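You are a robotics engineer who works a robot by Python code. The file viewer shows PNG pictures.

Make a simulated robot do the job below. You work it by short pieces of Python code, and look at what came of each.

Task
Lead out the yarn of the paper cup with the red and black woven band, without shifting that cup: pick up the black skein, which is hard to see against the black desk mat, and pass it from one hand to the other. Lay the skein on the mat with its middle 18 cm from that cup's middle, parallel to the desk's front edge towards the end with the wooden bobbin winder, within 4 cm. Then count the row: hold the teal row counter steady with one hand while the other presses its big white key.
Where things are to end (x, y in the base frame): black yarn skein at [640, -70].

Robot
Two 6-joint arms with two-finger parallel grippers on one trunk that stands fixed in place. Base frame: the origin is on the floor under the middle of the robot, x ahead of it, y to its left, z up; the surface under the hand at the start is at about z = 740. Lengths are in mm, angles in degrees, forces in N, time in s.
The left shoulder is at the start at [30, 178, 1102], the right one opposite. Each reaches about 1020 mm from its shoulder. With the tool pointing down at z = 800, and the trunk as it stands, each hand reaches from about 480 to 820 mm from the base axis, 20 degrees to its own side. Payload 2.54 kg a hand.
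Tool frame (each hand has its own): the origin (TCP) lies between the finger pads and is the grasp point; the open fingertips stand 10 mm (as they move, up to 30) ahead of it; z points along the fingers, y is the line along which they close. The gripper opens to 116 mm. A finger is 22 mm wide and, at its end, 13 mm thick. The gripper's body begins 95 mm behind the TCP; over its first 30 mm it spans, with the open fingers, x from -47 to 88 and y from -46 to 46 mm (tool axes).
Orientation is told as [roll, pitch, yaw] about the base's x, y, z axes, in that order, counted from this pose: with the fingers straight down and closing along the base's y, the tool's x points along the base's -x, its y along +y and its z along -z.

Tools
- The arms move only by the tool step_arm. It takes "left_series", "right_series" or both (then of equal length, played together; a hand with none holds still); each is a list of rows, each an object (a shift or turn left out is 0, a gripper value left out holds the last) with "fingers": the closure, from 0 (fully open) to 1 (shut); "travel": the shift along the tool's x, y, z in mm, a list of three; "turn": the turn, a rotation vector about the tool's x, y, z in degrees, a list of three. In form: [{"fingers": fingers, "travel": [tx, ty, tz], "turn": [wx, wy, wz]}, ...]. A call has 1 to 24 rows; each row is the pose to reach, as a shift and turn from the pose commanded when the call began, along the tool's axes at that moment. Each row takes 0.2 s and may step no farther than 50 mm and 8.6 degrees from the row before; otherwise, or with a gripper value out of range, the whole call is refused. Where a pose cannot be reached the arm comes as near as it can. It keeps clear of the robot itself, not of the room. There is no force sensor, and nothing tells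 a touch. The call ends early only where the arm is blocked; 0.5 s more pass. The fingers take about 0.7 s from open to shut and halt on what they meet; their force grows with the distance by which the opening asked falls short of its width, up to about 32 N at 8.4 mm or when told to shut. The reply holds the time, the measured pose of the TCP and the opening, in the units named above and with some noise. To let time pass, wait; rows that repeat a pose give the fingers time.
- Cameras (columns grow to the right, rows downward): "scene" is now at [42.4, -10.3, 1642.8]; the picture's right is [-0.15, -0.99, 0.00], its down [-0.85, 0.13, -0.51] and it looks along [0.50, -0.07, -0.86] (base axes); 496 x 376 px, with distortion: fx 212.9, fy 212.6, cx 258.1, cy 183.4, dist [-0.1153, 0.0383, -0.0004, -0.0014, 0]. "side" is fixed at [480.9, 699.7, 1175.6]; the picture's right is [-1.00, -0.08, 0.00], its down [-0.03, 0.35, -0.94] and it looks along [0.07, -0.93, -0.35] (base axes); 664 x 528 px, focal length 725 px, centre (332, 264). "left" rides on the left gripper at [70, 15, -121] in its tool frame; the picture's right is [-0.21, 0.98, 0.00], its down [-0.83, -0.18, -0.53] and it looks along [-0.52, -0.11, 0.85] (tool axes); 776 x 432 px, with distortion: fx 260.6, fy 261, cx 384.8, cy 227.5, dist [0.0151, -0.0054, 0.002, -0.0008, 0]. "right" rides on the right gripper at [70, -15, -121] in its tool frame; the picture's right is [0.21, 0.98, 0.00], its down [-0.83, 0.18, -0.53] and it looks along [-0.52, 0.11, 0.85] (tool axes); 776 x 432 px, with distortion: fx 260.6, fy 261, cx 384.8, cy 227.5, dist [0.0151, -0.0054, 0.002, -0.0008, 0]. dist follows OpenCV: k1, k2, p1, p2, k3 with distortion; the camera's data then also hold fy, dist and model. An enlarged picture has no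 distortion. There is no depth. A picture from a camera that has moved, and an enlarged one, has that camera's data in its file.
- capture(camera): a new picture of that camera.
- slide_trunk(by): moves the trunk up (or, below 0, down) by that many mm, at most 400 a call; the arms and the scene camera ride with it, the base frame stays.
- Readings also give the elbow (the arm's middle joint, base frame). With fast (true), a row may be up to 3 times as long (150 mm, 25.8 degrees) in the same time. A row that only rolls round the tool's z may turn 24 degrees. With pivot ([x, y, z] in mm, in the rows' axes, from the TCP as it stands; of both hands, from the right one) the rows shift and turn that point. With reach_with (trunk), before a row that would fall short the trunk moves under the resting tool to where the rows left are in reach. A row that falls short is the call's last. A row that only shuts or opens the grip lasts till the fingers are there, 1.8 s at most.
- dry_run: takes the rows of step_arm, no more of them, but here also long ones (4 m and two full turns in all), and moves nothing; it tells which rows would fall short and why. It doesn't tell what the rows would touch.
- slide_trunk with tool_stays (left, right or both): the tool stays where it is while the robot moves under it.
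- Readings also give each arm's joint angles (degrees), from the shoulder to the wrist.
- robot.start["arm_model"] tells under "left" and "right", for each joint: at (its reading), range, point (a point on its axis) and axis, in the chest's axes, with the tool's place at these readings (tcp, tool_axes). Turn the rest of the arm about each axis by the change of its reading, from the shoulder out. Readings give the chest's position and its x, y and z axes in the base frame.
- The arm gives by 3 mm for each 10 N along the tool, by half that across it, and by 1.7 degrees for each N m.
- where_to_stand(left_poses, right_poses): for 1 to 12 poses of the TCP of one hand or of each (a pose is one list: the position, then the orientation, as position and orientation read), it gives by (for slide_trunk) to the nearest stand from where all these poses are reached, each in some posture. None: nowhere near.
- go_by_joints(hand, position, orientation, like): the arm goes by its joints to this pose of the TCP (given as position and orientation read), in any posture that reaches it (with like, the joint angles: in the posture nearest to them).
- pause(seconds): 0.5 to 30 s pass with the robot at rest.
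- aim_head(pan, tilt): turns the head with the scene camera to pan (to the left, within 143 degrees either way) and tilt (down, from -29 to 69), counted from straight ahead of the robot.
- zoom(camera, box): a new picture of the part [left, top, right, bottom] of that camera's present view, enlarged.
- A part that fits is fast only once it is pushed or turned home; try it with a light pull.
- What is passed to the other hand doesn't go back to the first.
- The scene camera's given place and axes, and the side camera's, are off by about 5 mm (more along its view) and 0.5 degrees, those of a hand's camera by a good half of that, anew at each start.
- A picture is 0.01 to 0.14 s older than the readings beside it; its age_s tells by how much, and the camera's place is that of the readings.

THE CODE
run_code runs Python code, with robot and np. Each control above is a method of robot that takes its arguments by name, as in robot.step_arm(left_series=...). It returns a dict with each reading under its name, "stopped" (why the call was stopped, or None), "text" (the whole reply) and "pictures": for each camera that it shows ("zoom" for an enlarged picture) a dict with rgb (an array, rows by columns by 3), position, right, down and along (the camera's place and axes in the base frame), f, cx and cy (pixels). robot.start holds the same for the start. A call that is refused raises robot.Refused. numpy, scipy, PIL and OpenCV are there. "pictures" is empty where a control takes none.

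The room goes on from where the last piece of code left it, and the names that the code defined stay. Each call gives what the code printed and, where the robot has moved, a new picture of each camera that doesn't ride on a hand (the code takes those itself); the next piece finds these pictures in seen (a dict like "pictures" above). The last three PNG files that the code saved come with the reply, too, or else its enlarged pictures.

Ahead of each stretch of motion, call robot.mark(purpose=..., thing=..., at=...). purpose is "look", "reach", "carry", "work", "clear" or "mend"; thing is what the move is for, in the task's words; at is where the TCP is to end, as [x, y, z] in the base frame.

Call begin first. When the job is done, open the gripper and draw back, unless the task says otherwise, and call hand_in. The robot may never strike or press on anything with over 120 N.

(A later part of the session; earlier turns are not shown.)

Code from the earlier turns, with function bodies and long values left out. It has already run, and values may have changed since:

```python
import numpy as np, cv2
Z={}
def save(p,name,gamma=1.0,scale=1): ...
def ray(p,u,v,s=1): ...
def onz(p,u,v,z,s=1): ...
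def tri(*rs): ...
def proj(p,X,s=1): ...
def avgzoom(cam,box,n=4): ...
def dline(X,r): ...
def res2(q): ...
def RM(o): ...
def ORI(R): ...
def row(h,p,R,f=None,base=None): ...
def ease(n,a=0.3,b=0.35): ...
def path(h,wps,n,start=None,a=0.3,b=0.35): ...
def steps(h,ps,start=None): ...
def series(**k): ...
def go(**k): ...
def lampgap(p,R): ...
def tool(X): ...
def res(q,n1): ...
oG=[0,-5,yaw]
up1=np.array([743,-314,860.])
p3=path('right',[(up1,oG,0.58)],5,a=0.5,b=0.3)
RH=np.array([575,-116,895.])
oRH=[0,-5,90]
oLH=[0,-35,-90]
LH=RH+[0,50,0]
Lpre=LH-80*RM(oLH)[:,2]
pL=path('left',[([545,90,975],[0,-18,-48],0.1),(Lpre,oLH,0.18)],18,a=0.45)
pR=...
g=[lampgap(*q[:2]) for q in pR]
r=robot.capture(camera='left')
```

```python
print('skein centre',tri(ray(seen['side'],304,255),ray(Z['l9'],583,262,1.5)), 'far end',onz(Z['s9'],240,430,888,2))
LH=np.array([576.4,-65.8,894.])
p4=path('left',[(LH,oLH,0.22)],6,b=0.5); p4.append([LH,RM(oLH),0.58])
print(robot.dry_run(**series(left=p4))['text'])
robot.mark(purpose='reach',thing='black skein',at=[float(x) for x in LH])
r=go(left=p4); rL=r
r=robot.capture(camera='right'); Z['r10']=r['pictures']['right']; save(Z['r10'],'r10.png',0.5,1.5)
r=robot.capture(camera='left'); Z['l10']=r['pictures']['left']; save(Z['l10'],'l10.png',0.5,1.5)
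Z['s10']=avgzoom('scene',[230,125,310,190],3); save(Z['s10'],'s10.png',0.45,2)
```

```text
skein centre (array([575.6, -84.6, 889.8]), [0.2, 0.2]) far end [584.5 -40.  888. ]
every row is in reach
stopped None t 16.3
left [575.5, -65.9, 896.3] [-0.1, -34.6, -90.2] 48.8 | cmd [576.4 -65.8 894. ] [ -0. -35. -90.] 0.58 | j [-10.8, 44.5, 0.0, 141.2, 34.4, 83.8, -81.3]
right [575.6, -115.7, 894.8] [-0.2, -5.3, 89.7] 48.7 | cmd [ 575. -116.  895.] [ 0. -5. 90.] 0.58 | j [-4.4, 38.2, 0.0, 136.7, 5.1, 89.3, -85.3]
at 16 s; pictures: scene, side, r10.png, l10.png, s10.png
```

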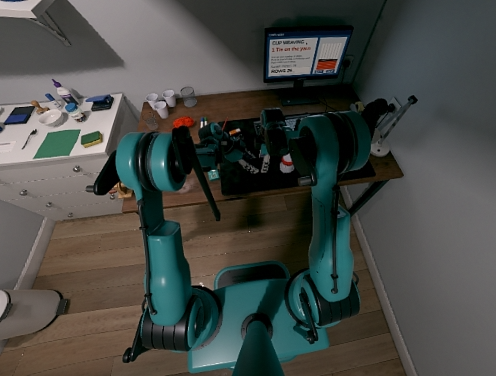

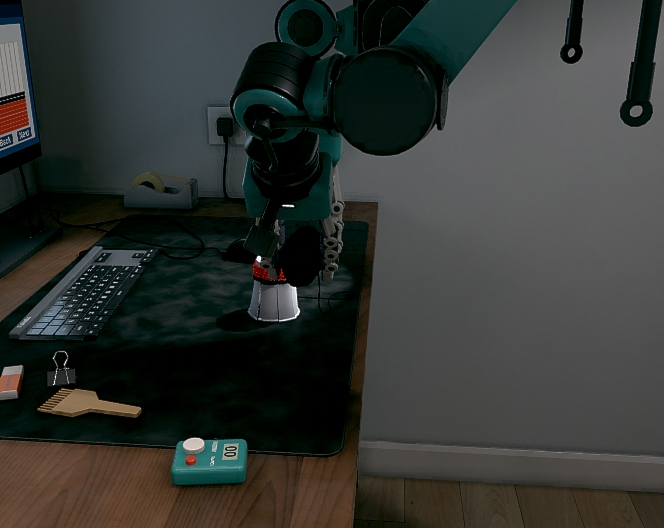

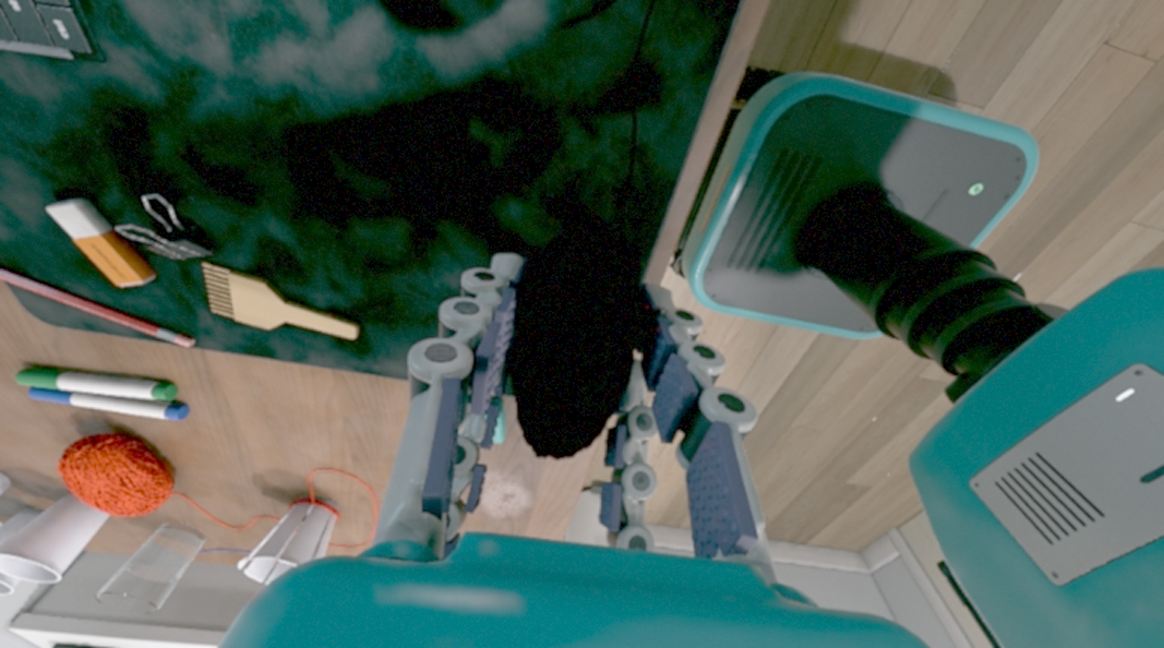

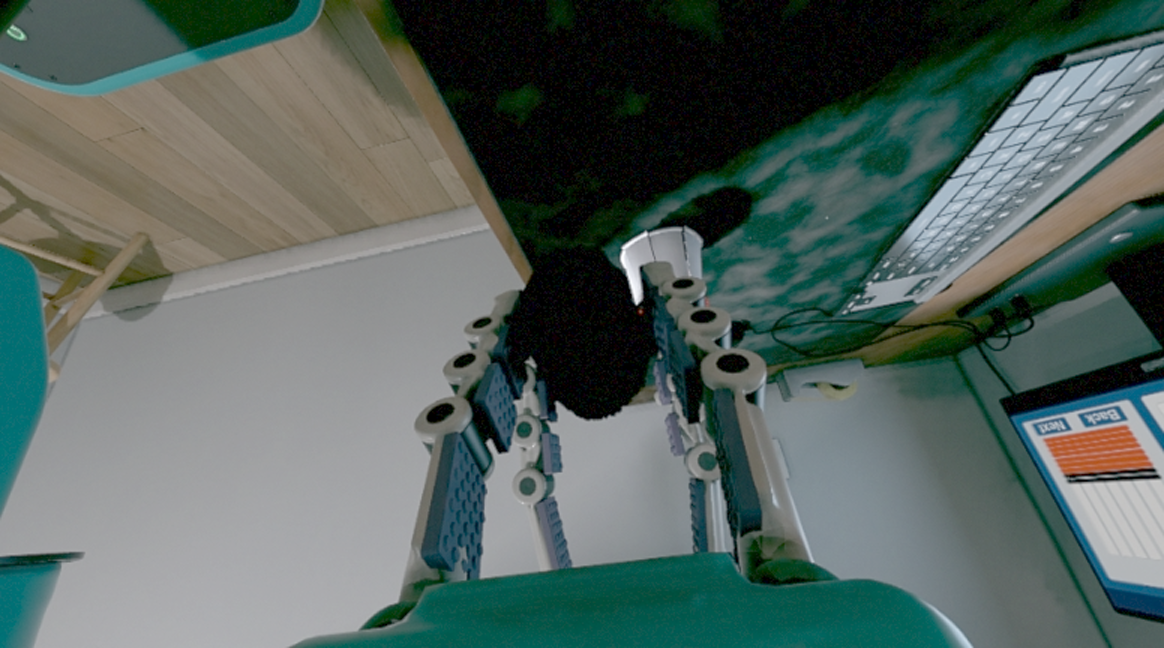

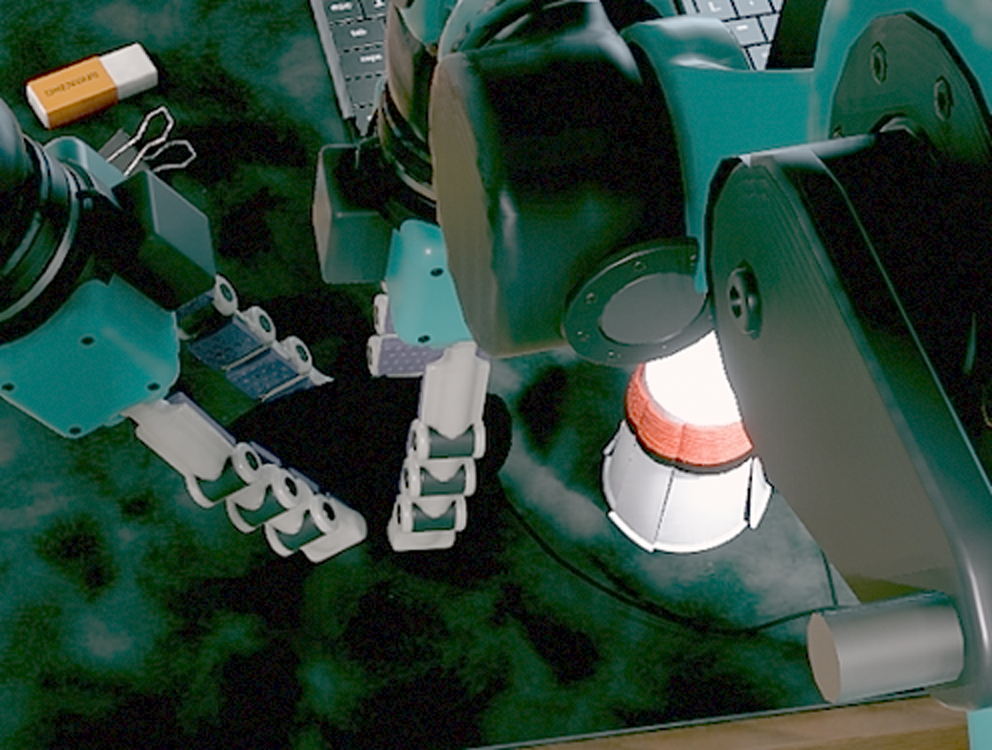

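```python
robot.mark(purpose='reach',thing='black skein',at=[float(x) for x in LH])
r=go(left=[[LH,RM(oLH),0.64]])
assert r['left_gripper_width']>35
Rup=np.array([578,-132,985.])
p5=[[RH,RM(oRH),0.2]]
p5+=path('right',[(Rup,oRH,0.2)],5,start=p5[0],a=0.5)
robot.mark(purpose='clear',thing='black skein',at=[float(x) for x in Rup])
r=go(right=p5)
r=robot.capture(camera='right'); Z['r11']=r['pictures']['right']; save(Z['r11'],'r11.png',0.5,1.5)
r=robot.capture(camera='left'); Z['l11']=r['pictures']['left']; save(Z['l11'],'l11.png',0.5,1.5)
Z['s11']=avgzoom('scene',[230,125,310,190],3); save(Z['s11'],'s11.png',0.45,2)
```

```text
stopped None t 17.1
left [575.8, -65.8, 896.7] [-0.3, -34.8, -90.2] 44.0 | cmd [576.4 -65.8 894. ] [ -0. -35. -90.] 0.64 | j [-10.8, 44.6, 0.0, 141.0, 34.4, 84.0, -81.4]
right [575.5, -115.9, 894.7] [-0.1, -5.1, 89.6] 48.7 | cmd [ 575. -116.  895.] [ 0. -5. 90.] 0.58 | j [-4.3, 38.2, 0.0, 136.7, 5.1, 89.3, -85.3]
stopped None t 19.1
left [576.6, -66.3, 894.5] [-0.2, -34.8, -90.1] 44.0 | cmd [576.4 -65.8 894. ] [ -0. -35. -90.] 0.64 | j [-10.8, 44.7, 0.0, 141.1, 34.4, 83.9, -81.2]
right [577.5, -132.7, 985.2] [0.2, -5.2, 90.1] 92.9 | cmd [ 578. -132.  985.] [ 0. -5. 90.] 0.2 | j [-2.5, 29.1, 0.0, 123.4, 5.2, 89.7, -87.5]
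at 19 s; pictures: scene, side, r11.png, l11.png, s11.png
```

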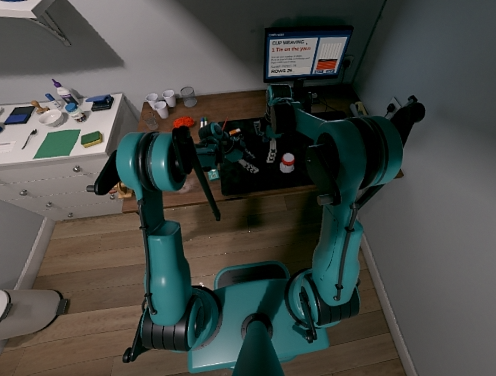

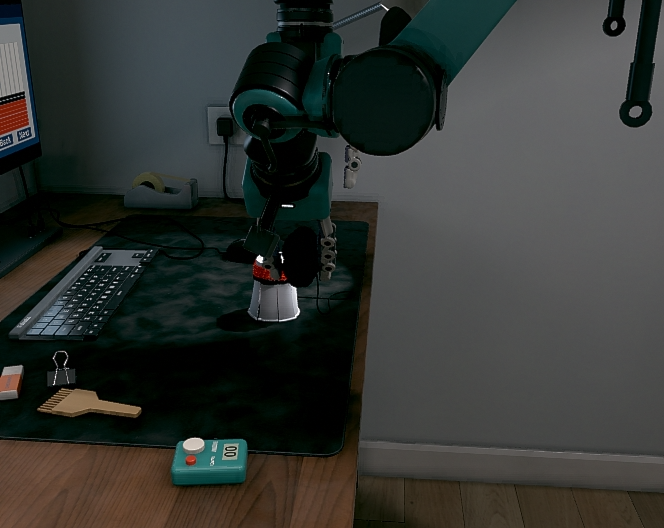

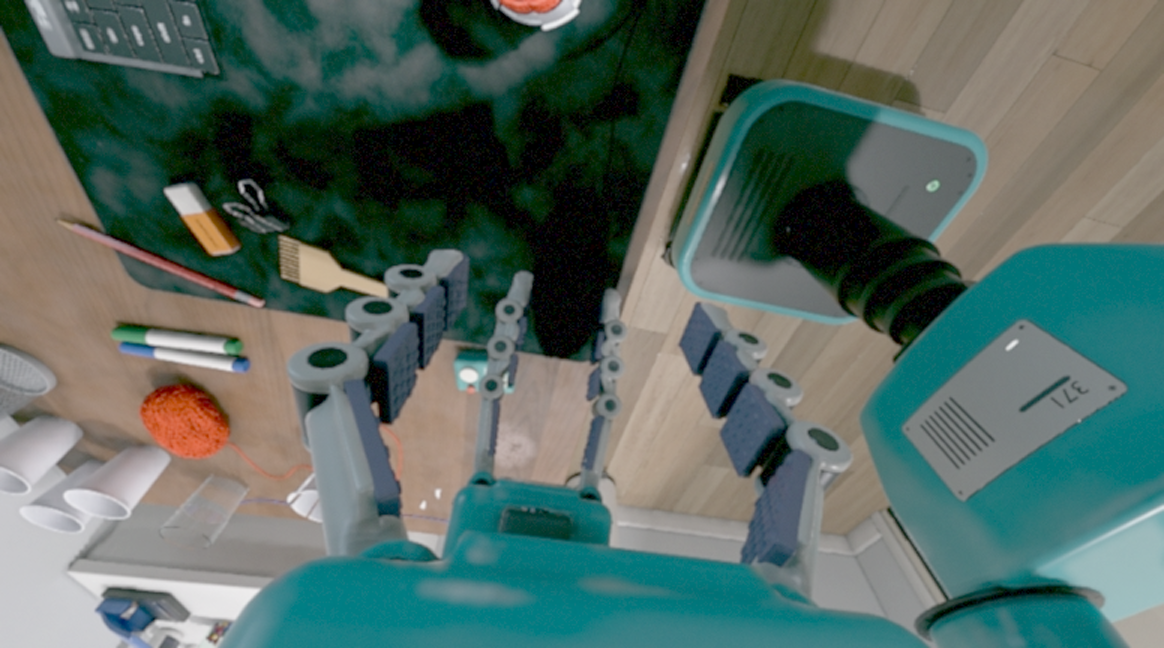

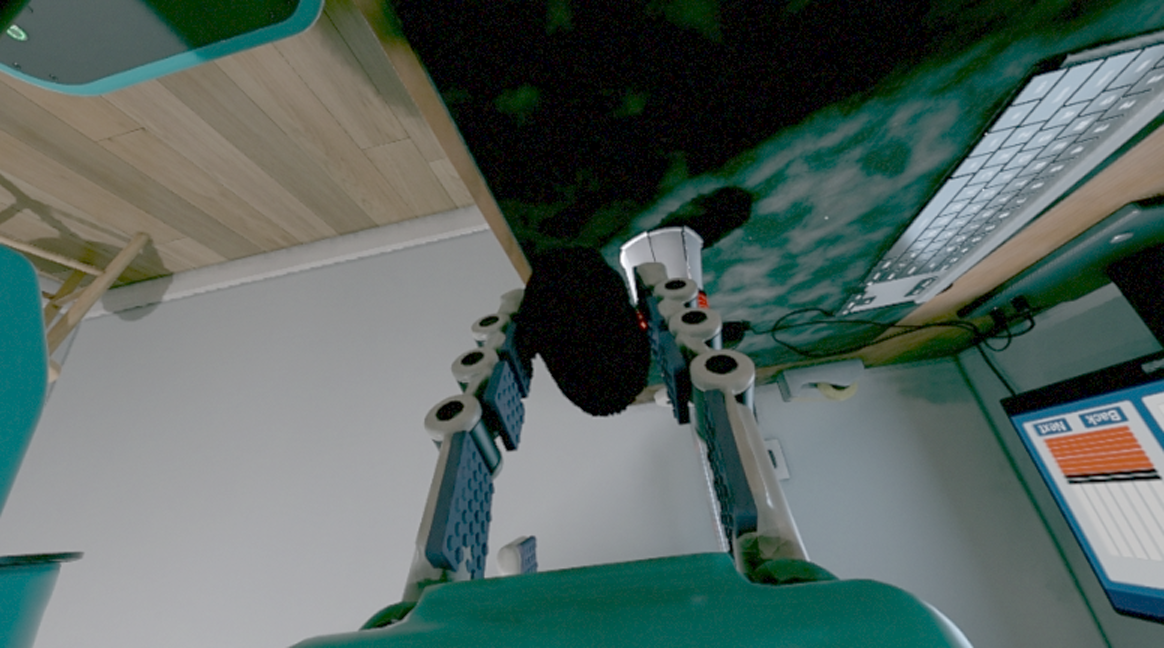

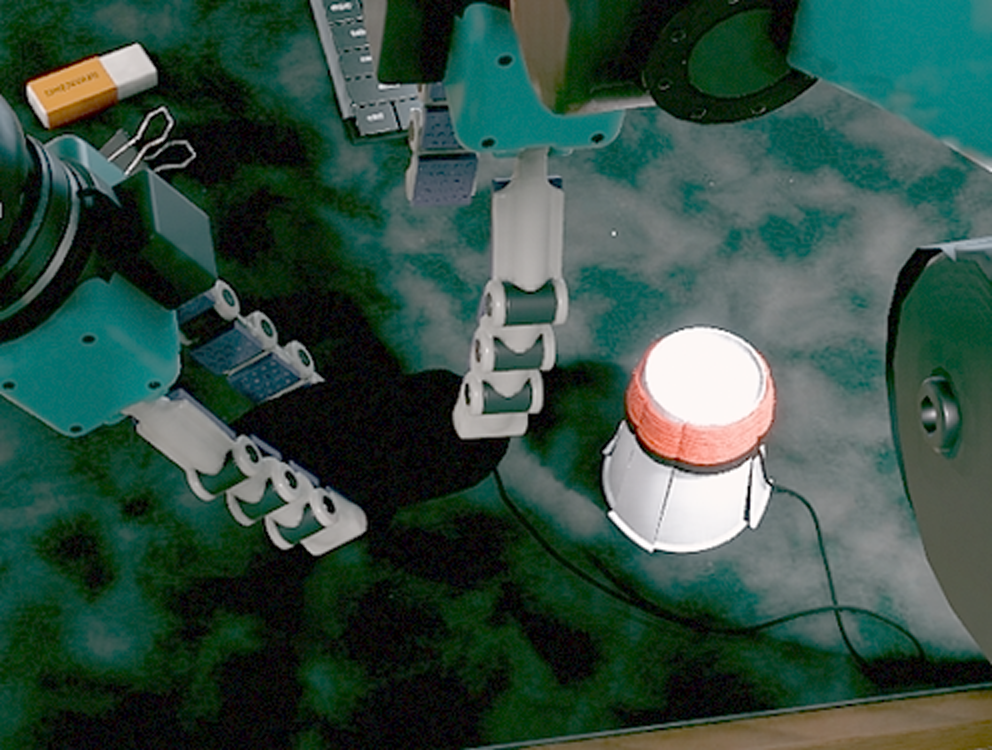

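```python
e1=onz(Z['s11'],235,428,888,2); e2=onz(Z['s11'],511,448,888,2); print(e1,e2,(e1+e2)/2, 'cup by scene',onz(Z['s11'],703,375,820,2))
LP=np.array([638.5,-41,778.])
p6=path('left',[([620,-48,850],oLH,0.64),([637,-42,803],oLH,0.64),(LP,oLH,0.64)],10,a=0.3,b=0.55)
print(steps('left',p6)); print(robot.dry_run(**series(left=p6))['text'])
robot.mark(purpose='carry',thing='black skein',at=[float(x) for x in LP])
r=go(left=p6)
r=robot.capture(camera='left'); Z['l12']=r['pictures']['left']; save(Z['l12'],'l12.png',0.45,1.5)
Z['d12']=avgzoom('side',[160,230,400,420],3); save(Z['d12'],'d12.png',0.45,1.5)
Z['s12']=avgzoom('scene',[200,130,310,200],3); save(Z['s12'],'s12.png',0.45,2)
```

```text
[595.7 -44.7 888. ] [ 570.9 -148.1  888. ] [583.3 -96.4 888. ] cup by scene [ 643.9 -248.   820. ]
(np.float64(19.027188693113494), 0.0)
every row is in reach
stopped None t 21.6
left [639.3, -41.1, 780.1] [-0.2, -34.9, -90.0] 44.0 | cmd [638.5 -41.  778. ] [ -0. -35. -90.] 0.64 | j [-7.4, 65.3, 0.0, 144.4, 34.6, 85.8, -84.1]
right [577.5, -132.7, 985.4] [0.2, -5.2, 90.1] 92.9 | cmd [ 578. -132.  985.] [ 0. -5. 90.] 0.2 | j [-2.5, 28.9, 0.0, 123.4, 5.2, 89.6, -87.5]
at 22 s; pictures: scene, side, l12.png, d12.png, s12.png
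```

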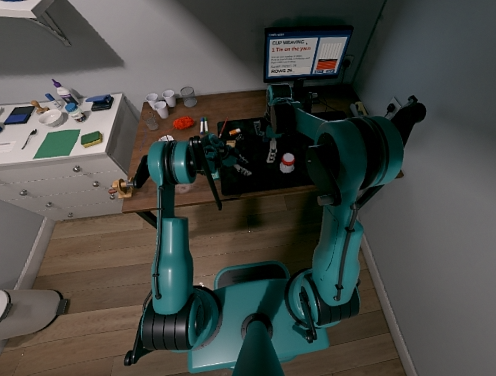

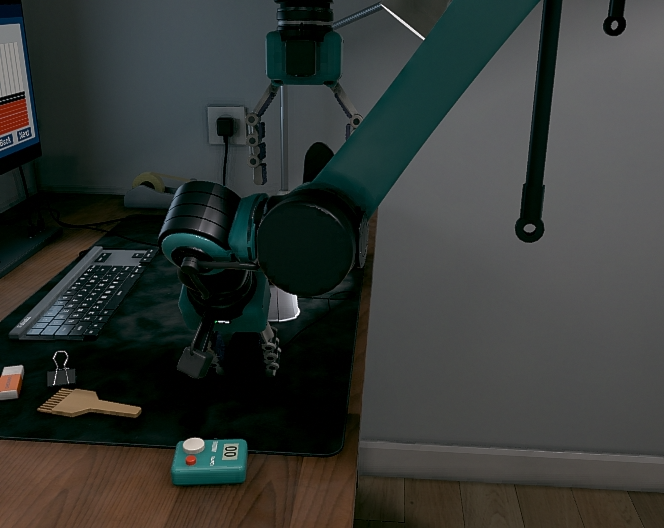

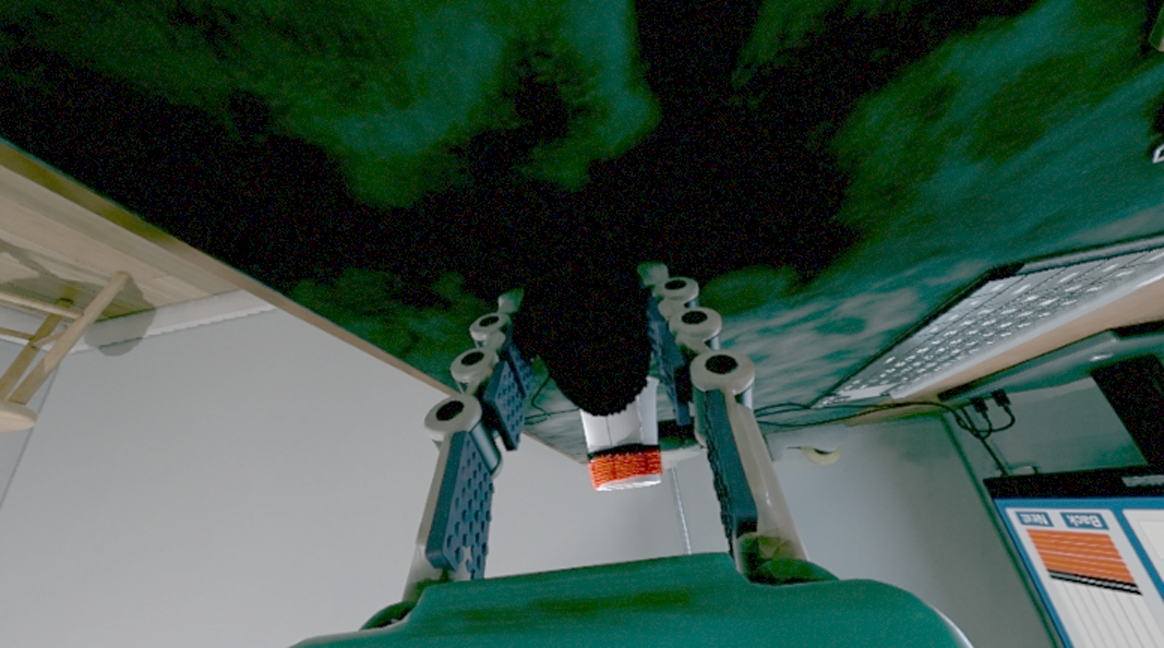

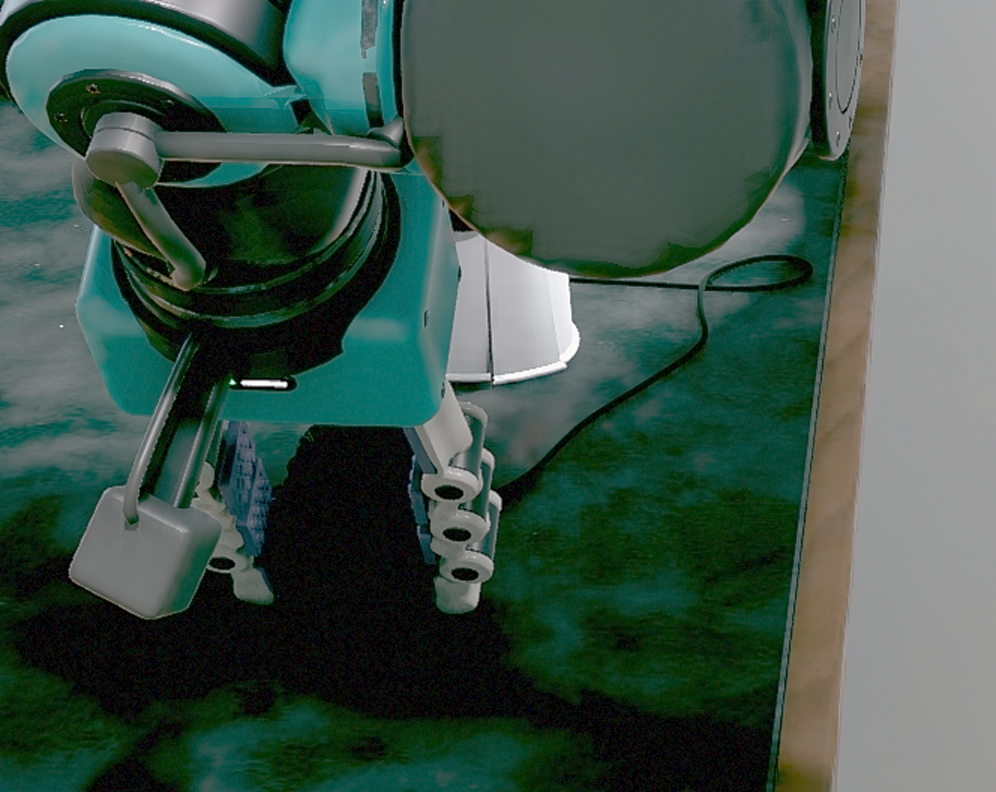

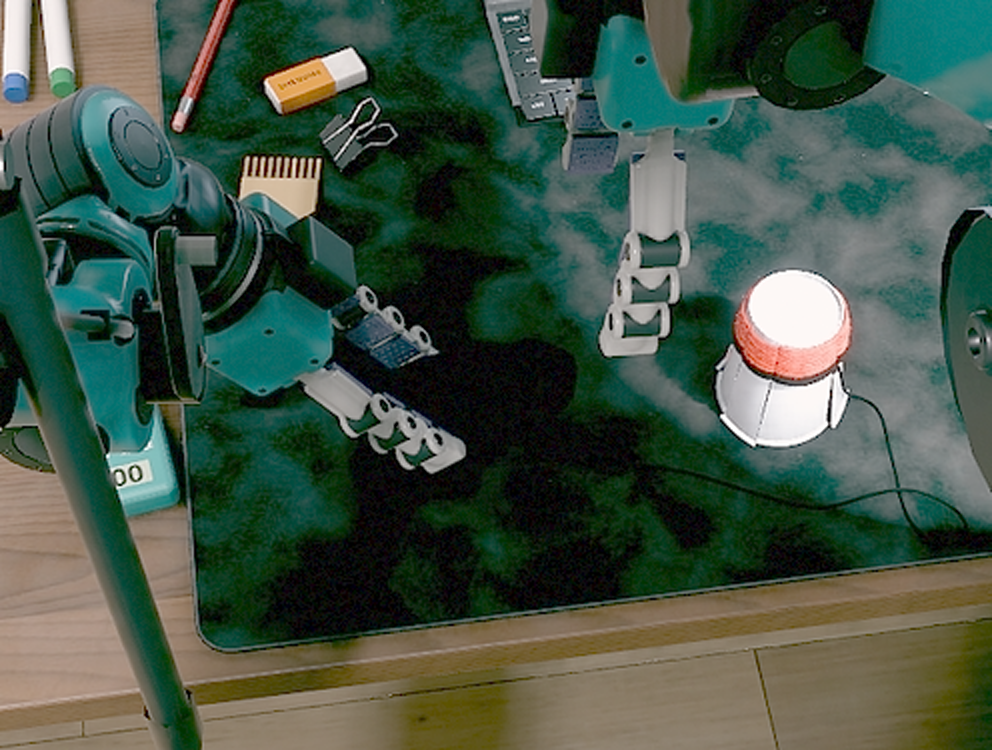

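```python
for nm,uv,z in [('right edge a',(345,300),760),('right edge b',(485,535),760),('far edge a',(530,549),760),('far edge b',(715,494),760),('left bottom a',(605,155),743),('left bottom b',(735,410),743),('near bottom a',(365,210),742),('near bottom b',(560,142),742)]:
    print(nm,onz(Z['l1'],*uv,z,1.5))
for nm,uv,z in [('side bottom a',(135,396),741),('side bottom b',(465,384),741),('far top',(108,320),758),('far top2',(135,180),758),('near top',(496,190),758),('near top2',(492,310),758),('right top a',(170,167),762),('right top b',(460,157),762)]:
    print(nm,onz(Z['d2'],*uv,z))
print('white rim',onz(Z['l1'],473,482,767.4,1.5),onz(Z['l1'],593,486,767.4,1.5),'red rim',onz(Z['l1'],629,445,767.3,1.5),onz(Z['l1'],686,445,767.3,1.5))
print('key, right cam',tri(ray(Z['r11'],470,375,1.5),ray(Z['l1'],532,486,1.5),ray(Z['d2'],223,182)))
```

```text
right edge a [619.6  98.2 760. ]
right edge b [673.7 106.7 760. ]
far edge a [678.6 113.7 760. ]
far edge b [673.4 149.2 760. ]
left bottom a [611.  144.4 743. ]
left bottom b [668.4 153.5 743. ]
near bottom a [613.5 100.7 742. ]
near bottom b [607.5 137.4 742. ]
side bottom a [671.1 149.2 741. ]
side bottom b [611.3 141.  741. ]
far top [674.6 149.9 758. ]
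far top2 [681.9 106.7 758. ]
near top [611.8 104.4 758. ]
near top2 [605.5 141.5 758. ]
right top a [674.4 107.6 762. ]
right top b [619.5  99.9 762. ]
white rim [656.1 110.6 767.4] [661.4 130.6 767.4] red rim [654.2 139.  767.3] [656.3 148.5 767.3]
key, right cam (array([659.3, 117.4, 764.1]), [4.8, 2.8, 2.7])
at 22 s; pictures: none, as the robot has not moved
```

```python
Lback=LP-85*RM(oLH)[:,2]
p7=[[LP,RM(oLH),0.18]]
p7+=path('left',[(Lback,oLH,0.18)],5,start=p7[0],a=0.5,b=0.25)
robot.mark(purpose='clear',thing='black skein',at=[float(x) for x in Lback])
r=go(left=p7)
Z['l13']=avgzoom('left',[270,90,510,290],3); save(Z['l13'],'l13.png',0.4,1.5)
Z['d13']=avgzoom('side',[160,230,400,420],3); save(Z['d13'],'d13.png',0.45,1.5)
Z['s13']=avgzoom('scene',[200,130,310,200],3); save(Z['s13'],'s13.png',0.45,2)
```

```text
stopped None t 24.0
left [638.0, 6.5, 848.9] [-0.3, -34.8, -90.1] 94.9 | cmd [638.5   7.8 847.6] [ -0. -35. -90.] 0.18 | j [-2.9, 55.9, 0.0, 139.1, 34.8, 88.4, -87.7]
right [577.5, -132.6, 985.3] [0.2, -5.2, 90.1] 92.9 | cmd [ 578. -132.  985.] [ 0. -5. 90.] 0.2 | j [-2.5, 29.0, 0.0, 123.4, 5.2, 89.6, -87.5]
at 24 s; pictures: scene, side, l13.png, d13.png, s13.png
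```

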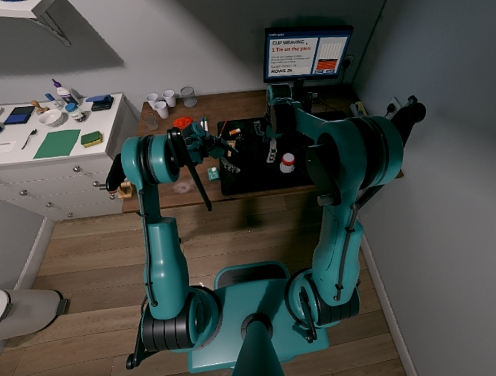

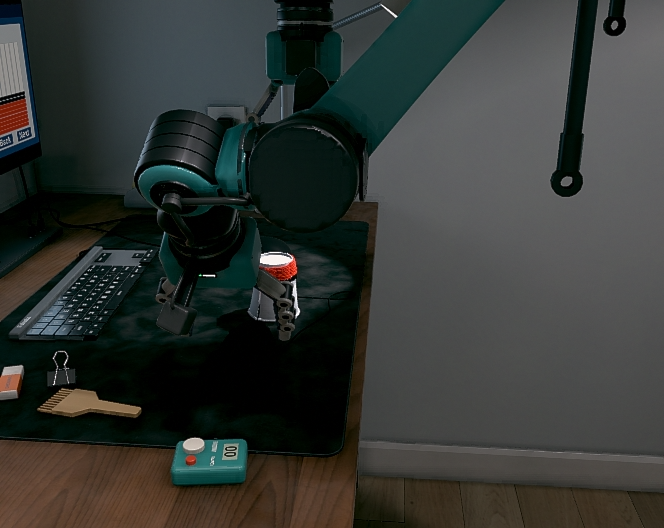

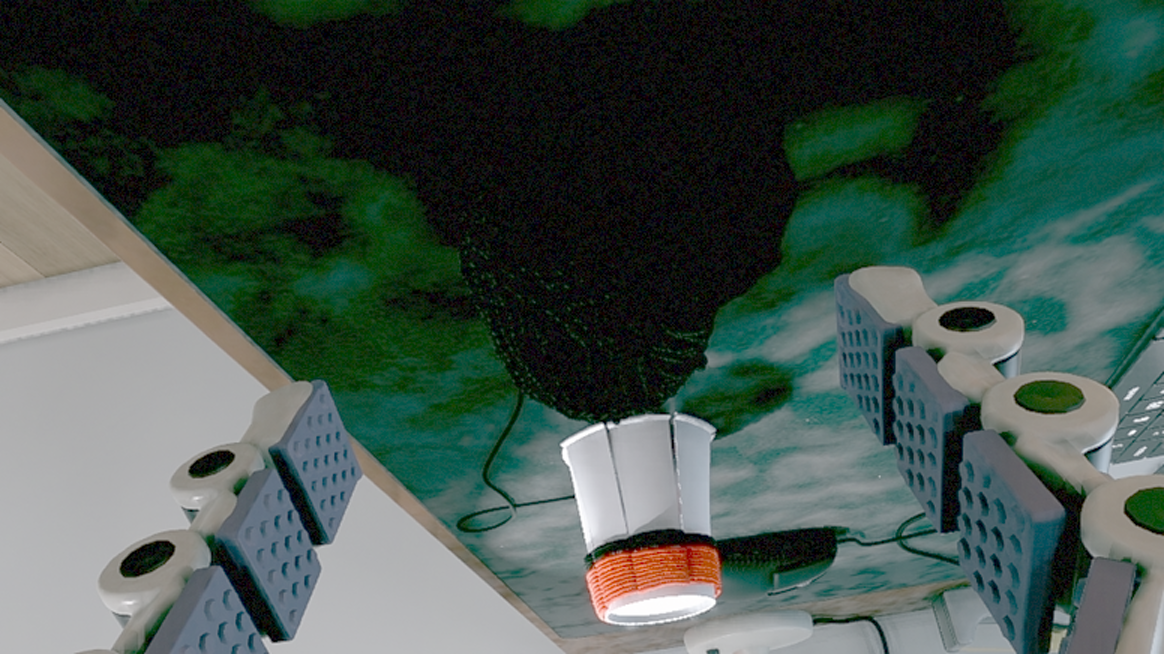

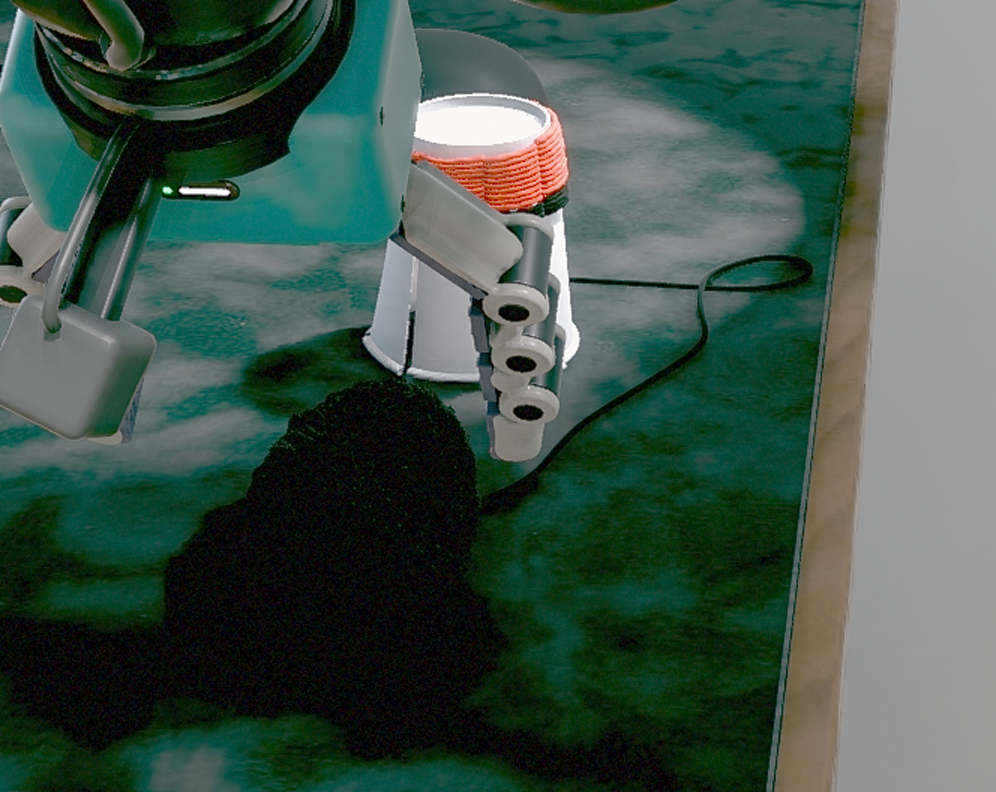

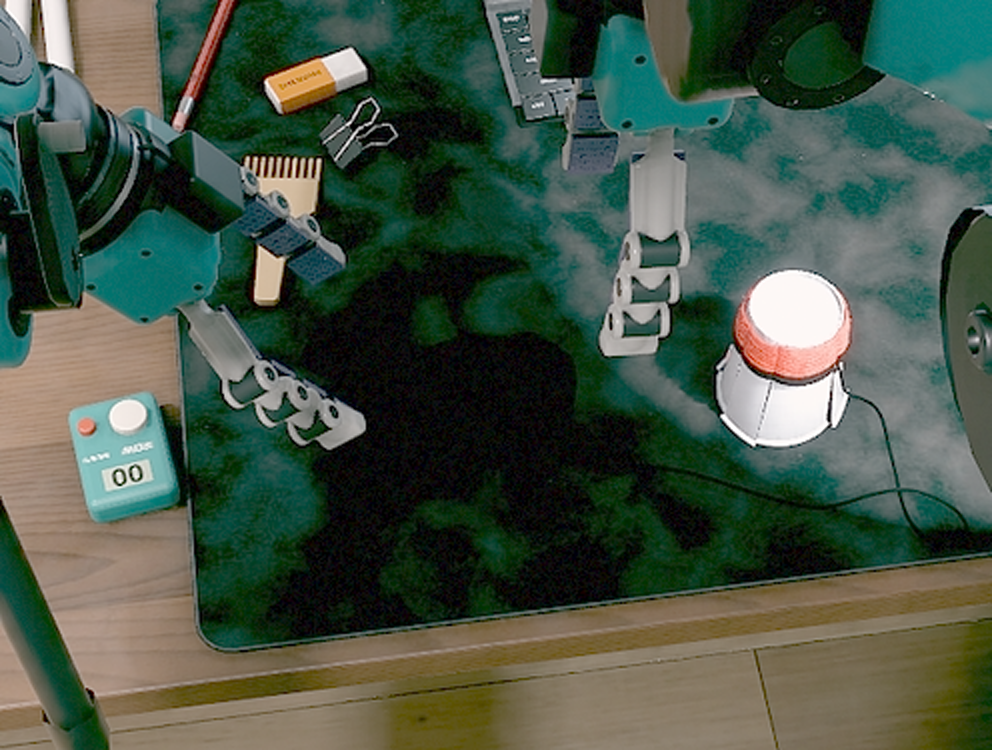

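```python
print('skein near end',onz(Z['s13'],577,388,769,2),'key by scene',onz(Z['s13'],128,415,767.4,2),'cup by scene',onz(Z['s13'],797,308,820,2))
cu=np.array([np.cos(np.radians(8.3)),np.sin(np.radians(8.3)),0]); cv=np.array([-cu[1],cu[0],0])
CC=np.array([643.8,125.0,0]); KEY=np.array([659.8,119.7,767.4])
oLC=[0,-35,-81.7]; LC=CC+22*cv; LC[2]=771.5
oRK=[0,-8,98.3]; zk=RM(oRK)[:,2]
TIP=KEY+1.5*cv
RK=TIP-30*zk; RKpre=RK-45*zk
pL=path('left',[([637,120,850],[0,-35,-84],0.18),(LC-45*RM(oLC)[:,2]+[0,-12,4],oLC,0.18),(LC,oLC,0.18)],13,a=0.25,b=0.5)
pR=path('right',[([625,0,945],[0,-6.5,94],0.7),(RKpre,oRK,1.0)],13,a=0.6,b=0.4)
print(steps('left',pL),steps('right',pR))
def boxgap(l,r):
    def pts(p,R,dz):
        g=np.array([[x,y,z] for x in np.linspace(-47,30,5) for y in np.linspace(-46,46,5) for z in np.linspace(-250,-95,14)]+[[x,y,z] for x in (-13,13) for y in np.linspace(-dz,dz,7) for z in np.linspace(-95,28,10)])
        return p+g@R.T
    A=pts(l[0],l[1],70);B=pts(r[0],r[1],60*(1-r[2])+20)
    return round(float(np.min(np.linalg.norm(A[:,None]-B[None],axis=2))))
print([boxgap(a,b) for a,b in zip(pL,pR)], boxgap([LC,RM(oLC)],[RK+6*zk,RM(oRK),1]))
for q in pL: print(q[0])
pL.append([LC,RM(oLC),0.47]); pR.append(pR[-1])
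print(robot.dry_run(**series(left=pL+[pL[-1]],right=pR+[[RK+6*zk,RM(oRK),1]]))['text'])
```

```text
skein near end [ 643.8 -129.5  769. ] key by scene [663.4 120.8 767.4] cup by scene [ 643.5 -249.2  820. ]
(np.float64(24.52132445582981), 1.1448848464503196) (np.float64(32.9613857194211), 0.9891445613308314)
[141, 144, 146, 145, 137, 124, 115, 108, 94, 72, 53, 38, 30] 5
[638.3  16.5 848.1]
[638.   33.6 848.8]
[637.7  55.  849.4]
[637.4  76.5 849.8]
[637.2  96.5 850. ]
[637.  115.3 850. ]
[637.  134.6 845.2]
[636.9 153.  829. ]
[636.9 160.3 812.1]
[637.7 158.8 797.8]
[639.  154.8 785.3]
[640.1 149.9 776.2]
[640.6 146.8 771.5]
every row is in reach
at 24 s; pictures: scene, side
```

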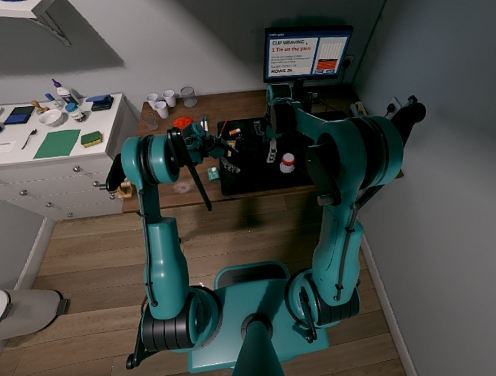

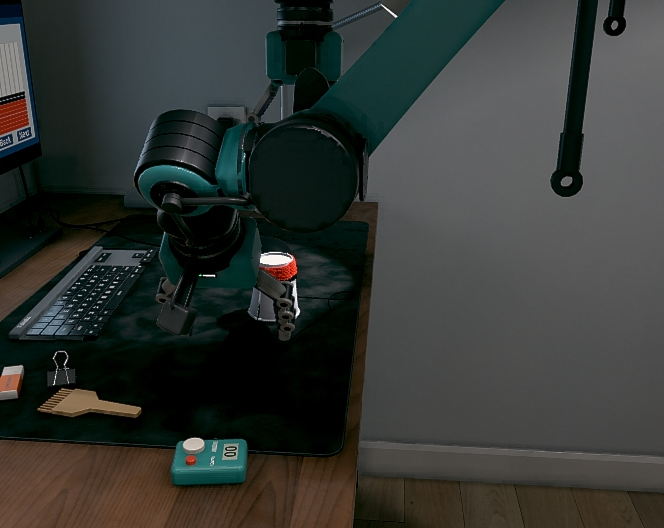

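```python
LC=CC+24*cv; LC[2]=771.5
pL=path('left',[([637,115,848],[0,-35,-84],0.18),(LC-45*RM(oLC)[:,2]+[0,-12,4],oLC,0.18),(LC,oLC,0.18)],13,a=0.25,b=0.5)
pL.append([LC,RM(oLC),0.47])
robot.mark(purpose='reach',thing='teal row counter',at=[float(x) for x in LC])
r=go(left=pL,right=pR); rC=r
Z['r14']=avgzoom('right',[310,130,470,270],2); save(Z['r14'],'r14.png',0.6,1.5)
Z['l14']=avgzoom('left',[280,140,500,330],2); save(Z['l14'],'l14.png',0.6,1.5)
Z['d14']=avgzoom('side',[110,340,310,510],2); save(Z['d14'],'d14.png',0.6,1.5)
```

```text
stopped None t 28.7
left [640.2, 147.9, 773.0] [-0.1, -35.2, -81.8] 69.9 | cmd [640.3 148.7 771.5] [  0.  -35.  -81.7] 0.47 | j [10.5, 65.0, 0.0, 147.2, 35.1, 91.2, -92.0]
right [660.1, 110.7, 843.4] [0.1, -8.1, 98.1] 0.2 | cmd [661.1 110.9 841.7] [-0.  -8.  98.3] 1.0 | j [-21.9, 61.2, 0.0, 124.1, 7.9, 87.9, -76.4]
at 29 s; pictures: scene, side, r14.png, l14.png, d14.png
```

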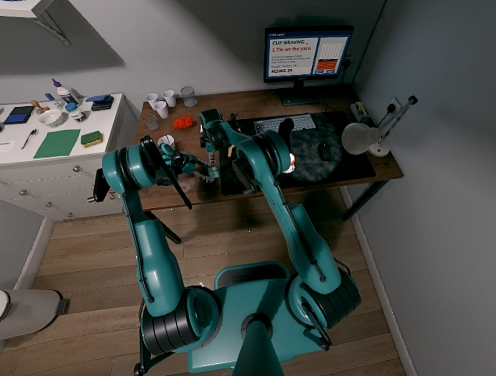

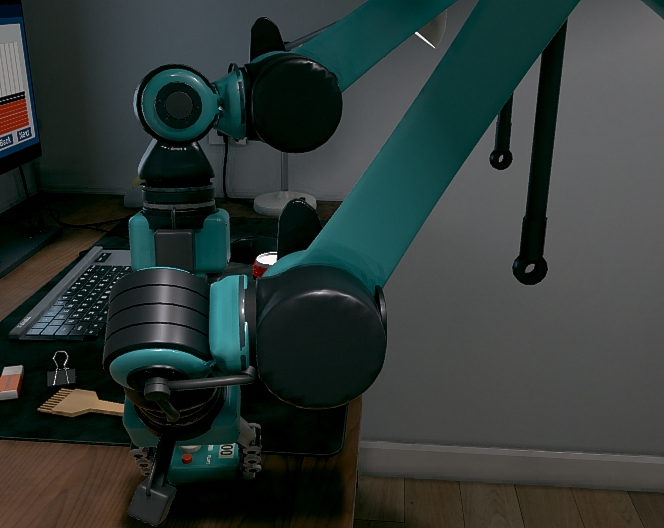

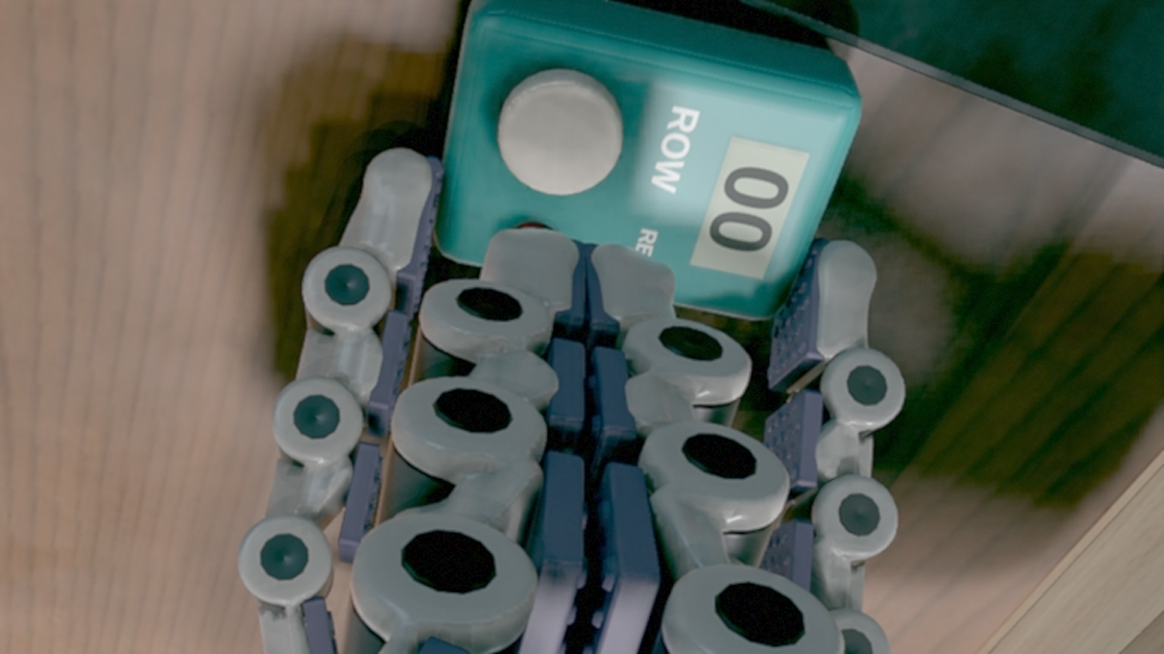

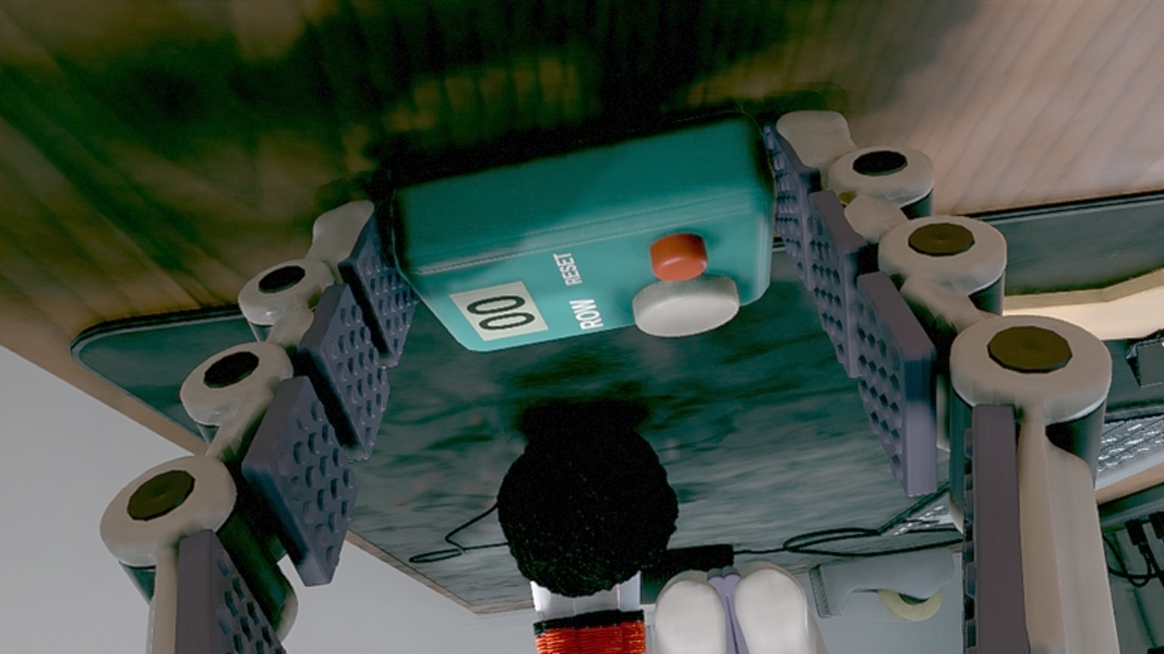

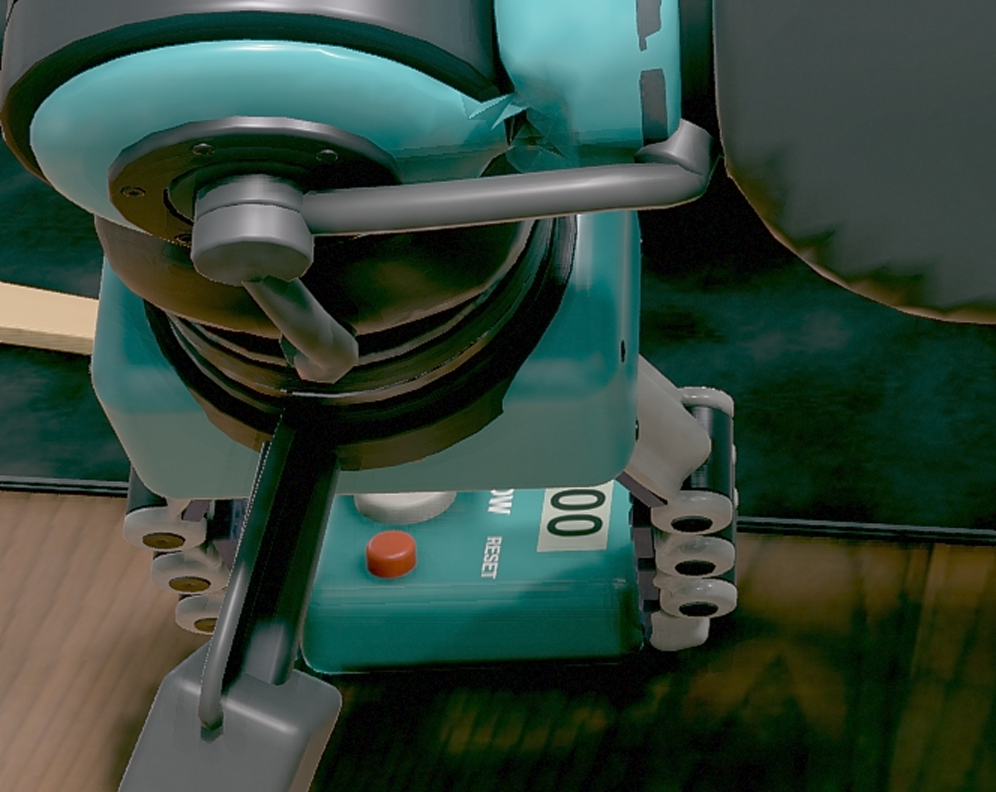

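```python
pm=np.array(rC['right_position']); Rm=RM(rC['right_orientation'])
K2,e=tri(ray(Z['r14'],560,137,1.5),ray(Z['l14'],686,314,1.5)); print('key',K2,e,'in tool',tool(K2))
print('key by right cam alone',onz(Z['r14'],560,137,767.4,1.5),tool(onz(Z['r14'],560,137,767.4,1.5)))
R2,e=tri(ray(Z['d14'],391,546,1.5),ray(Z['l14'],680,265,1.5)); print('red',R2,e,tool(R2))
# right tip: edge on the camera side (tool x=+11)
for p,uv in [(Z['r14'],(586,246)),(Z['r14'],(530,230)),(Z['r14'],(630,250))]:
    o,d=ray(p,*uv,1.5); o=tool(o); d=Rm.T@d; print('tip r',o+d*(10-o[0])/d[0])
print('tip tri',tool(tri(ray(Z['r14'],586,246,1.5),ray(Z['l14'],722,569,1.5))[0]))
for uv in [(722,569),(690,571),(760,563)]:
    o,d=ray(Z['l14'],*uv,1.5); o=tool(o); d=Rm.T@d; print('tip l',o+d*(10-o[0])/d[0])
print('skein',onz(Z['l14'],587,510,770,1.5),proj(Z['l14'],[639,-72,771],1.5))
```

```text
key [663.2 111.4 767.5] [1.7, 1.7] in tool [10.4 -3.3 75.2]
key by right cam alone [661.6 111.2 767.4] [10.4 -1.6 75.3]
red [659.2 148.5 773.3] [0.3, 0.3] [-27.3  -4.6  74.7]
tip r [10.   2.  32.4]
tip r [10.  -5.7 33.9]
tip r [10.   8.1 34.3]
tip tri [12.4 -0.8 26.7]
tip l [10.  -2.8 27. ]
tip l [10.   3.  27.5]
tip l [10.  -9.7 27.1]
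skein [643.2 -74.6 770. ] [576.2 512.9]
at 29 s; pictures: none, as the robot has not moved
```

```python
print('red before/after (side)',onz(Z['d2'],208,257,767.3),onz(Z['d14'],391,546,767.3,1.5))
print('disp corner before/after',onz(Z['d2'],445,261,762.7),onz(Z['d14'],607,548,762.7,1.5),onz(Z['d2'],369,263,762.7),onz(Z['d14'],537,551,762.7,1.5))
for a,b in [((809,153),(548,329)),((766,278),(523,281)),((692,265),(449,294)),((733,137),(484,341))]:
    X,e=tri(ray(Z['r14'],*a,1.5),ray(Z['l14'],*b,1.5)); print('disp',X,e,tool(X))
print('red by left at key height',tool(onz(Z['l14'],680,265,767.5,1.5)))
for uv in [(560,194),(560,80),(499,137),(622,137)]: print('white rim',tool(onz(Z['r14'],*uv,767.5,1.5)))
print('red near rim (base)',tool(onz(Z['r14'],532,223,762.7,1.5)))
Z['s14']=avgzoom('scene',[180,140,260,200],3); save(Z['s14'],'s14.png',0.6,2)
Z['l15']=avgzoom('left',[330,190,510,400],2); save(Z['l15'],'l15.png',0.6,1.5)
```

```text
red before/after (side) [657.4 142.5 767.3] [661.5 140.5 767.3]
disp corner before/after [615.5 133.9 762.7] [619.6 131.4 762.7] [629.3 135.7 762.7] [633.6 133.5 762.7]
disp [630.1  99.9 764.9] [7.9, 7.9] [17.5 31.1 76.9]
disp [626.2 124.  764.6] [8.5, 8.5] [-6.7 31.5 80.6]
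disp [625.3 128.3 762.9] [4.7, 4.7] [-10.8  31.8  82.9]
disp [629.  103.1 763. ] [4.9, 4.9] [14.4 31.7 79.2]
red by left at key height [-13.2  -5.1  78.5]
white rim [ 0.5  0.6 76.6]
white rim [19.8 -3.7 73.8]
white rim [  8.2 -11.3  75.5]
white rim [12.8  8.2 74.9]
red near rim (base) [-7.9 -2.6 82.6]
at 29 s; pictures: s14.png, l15.png
```

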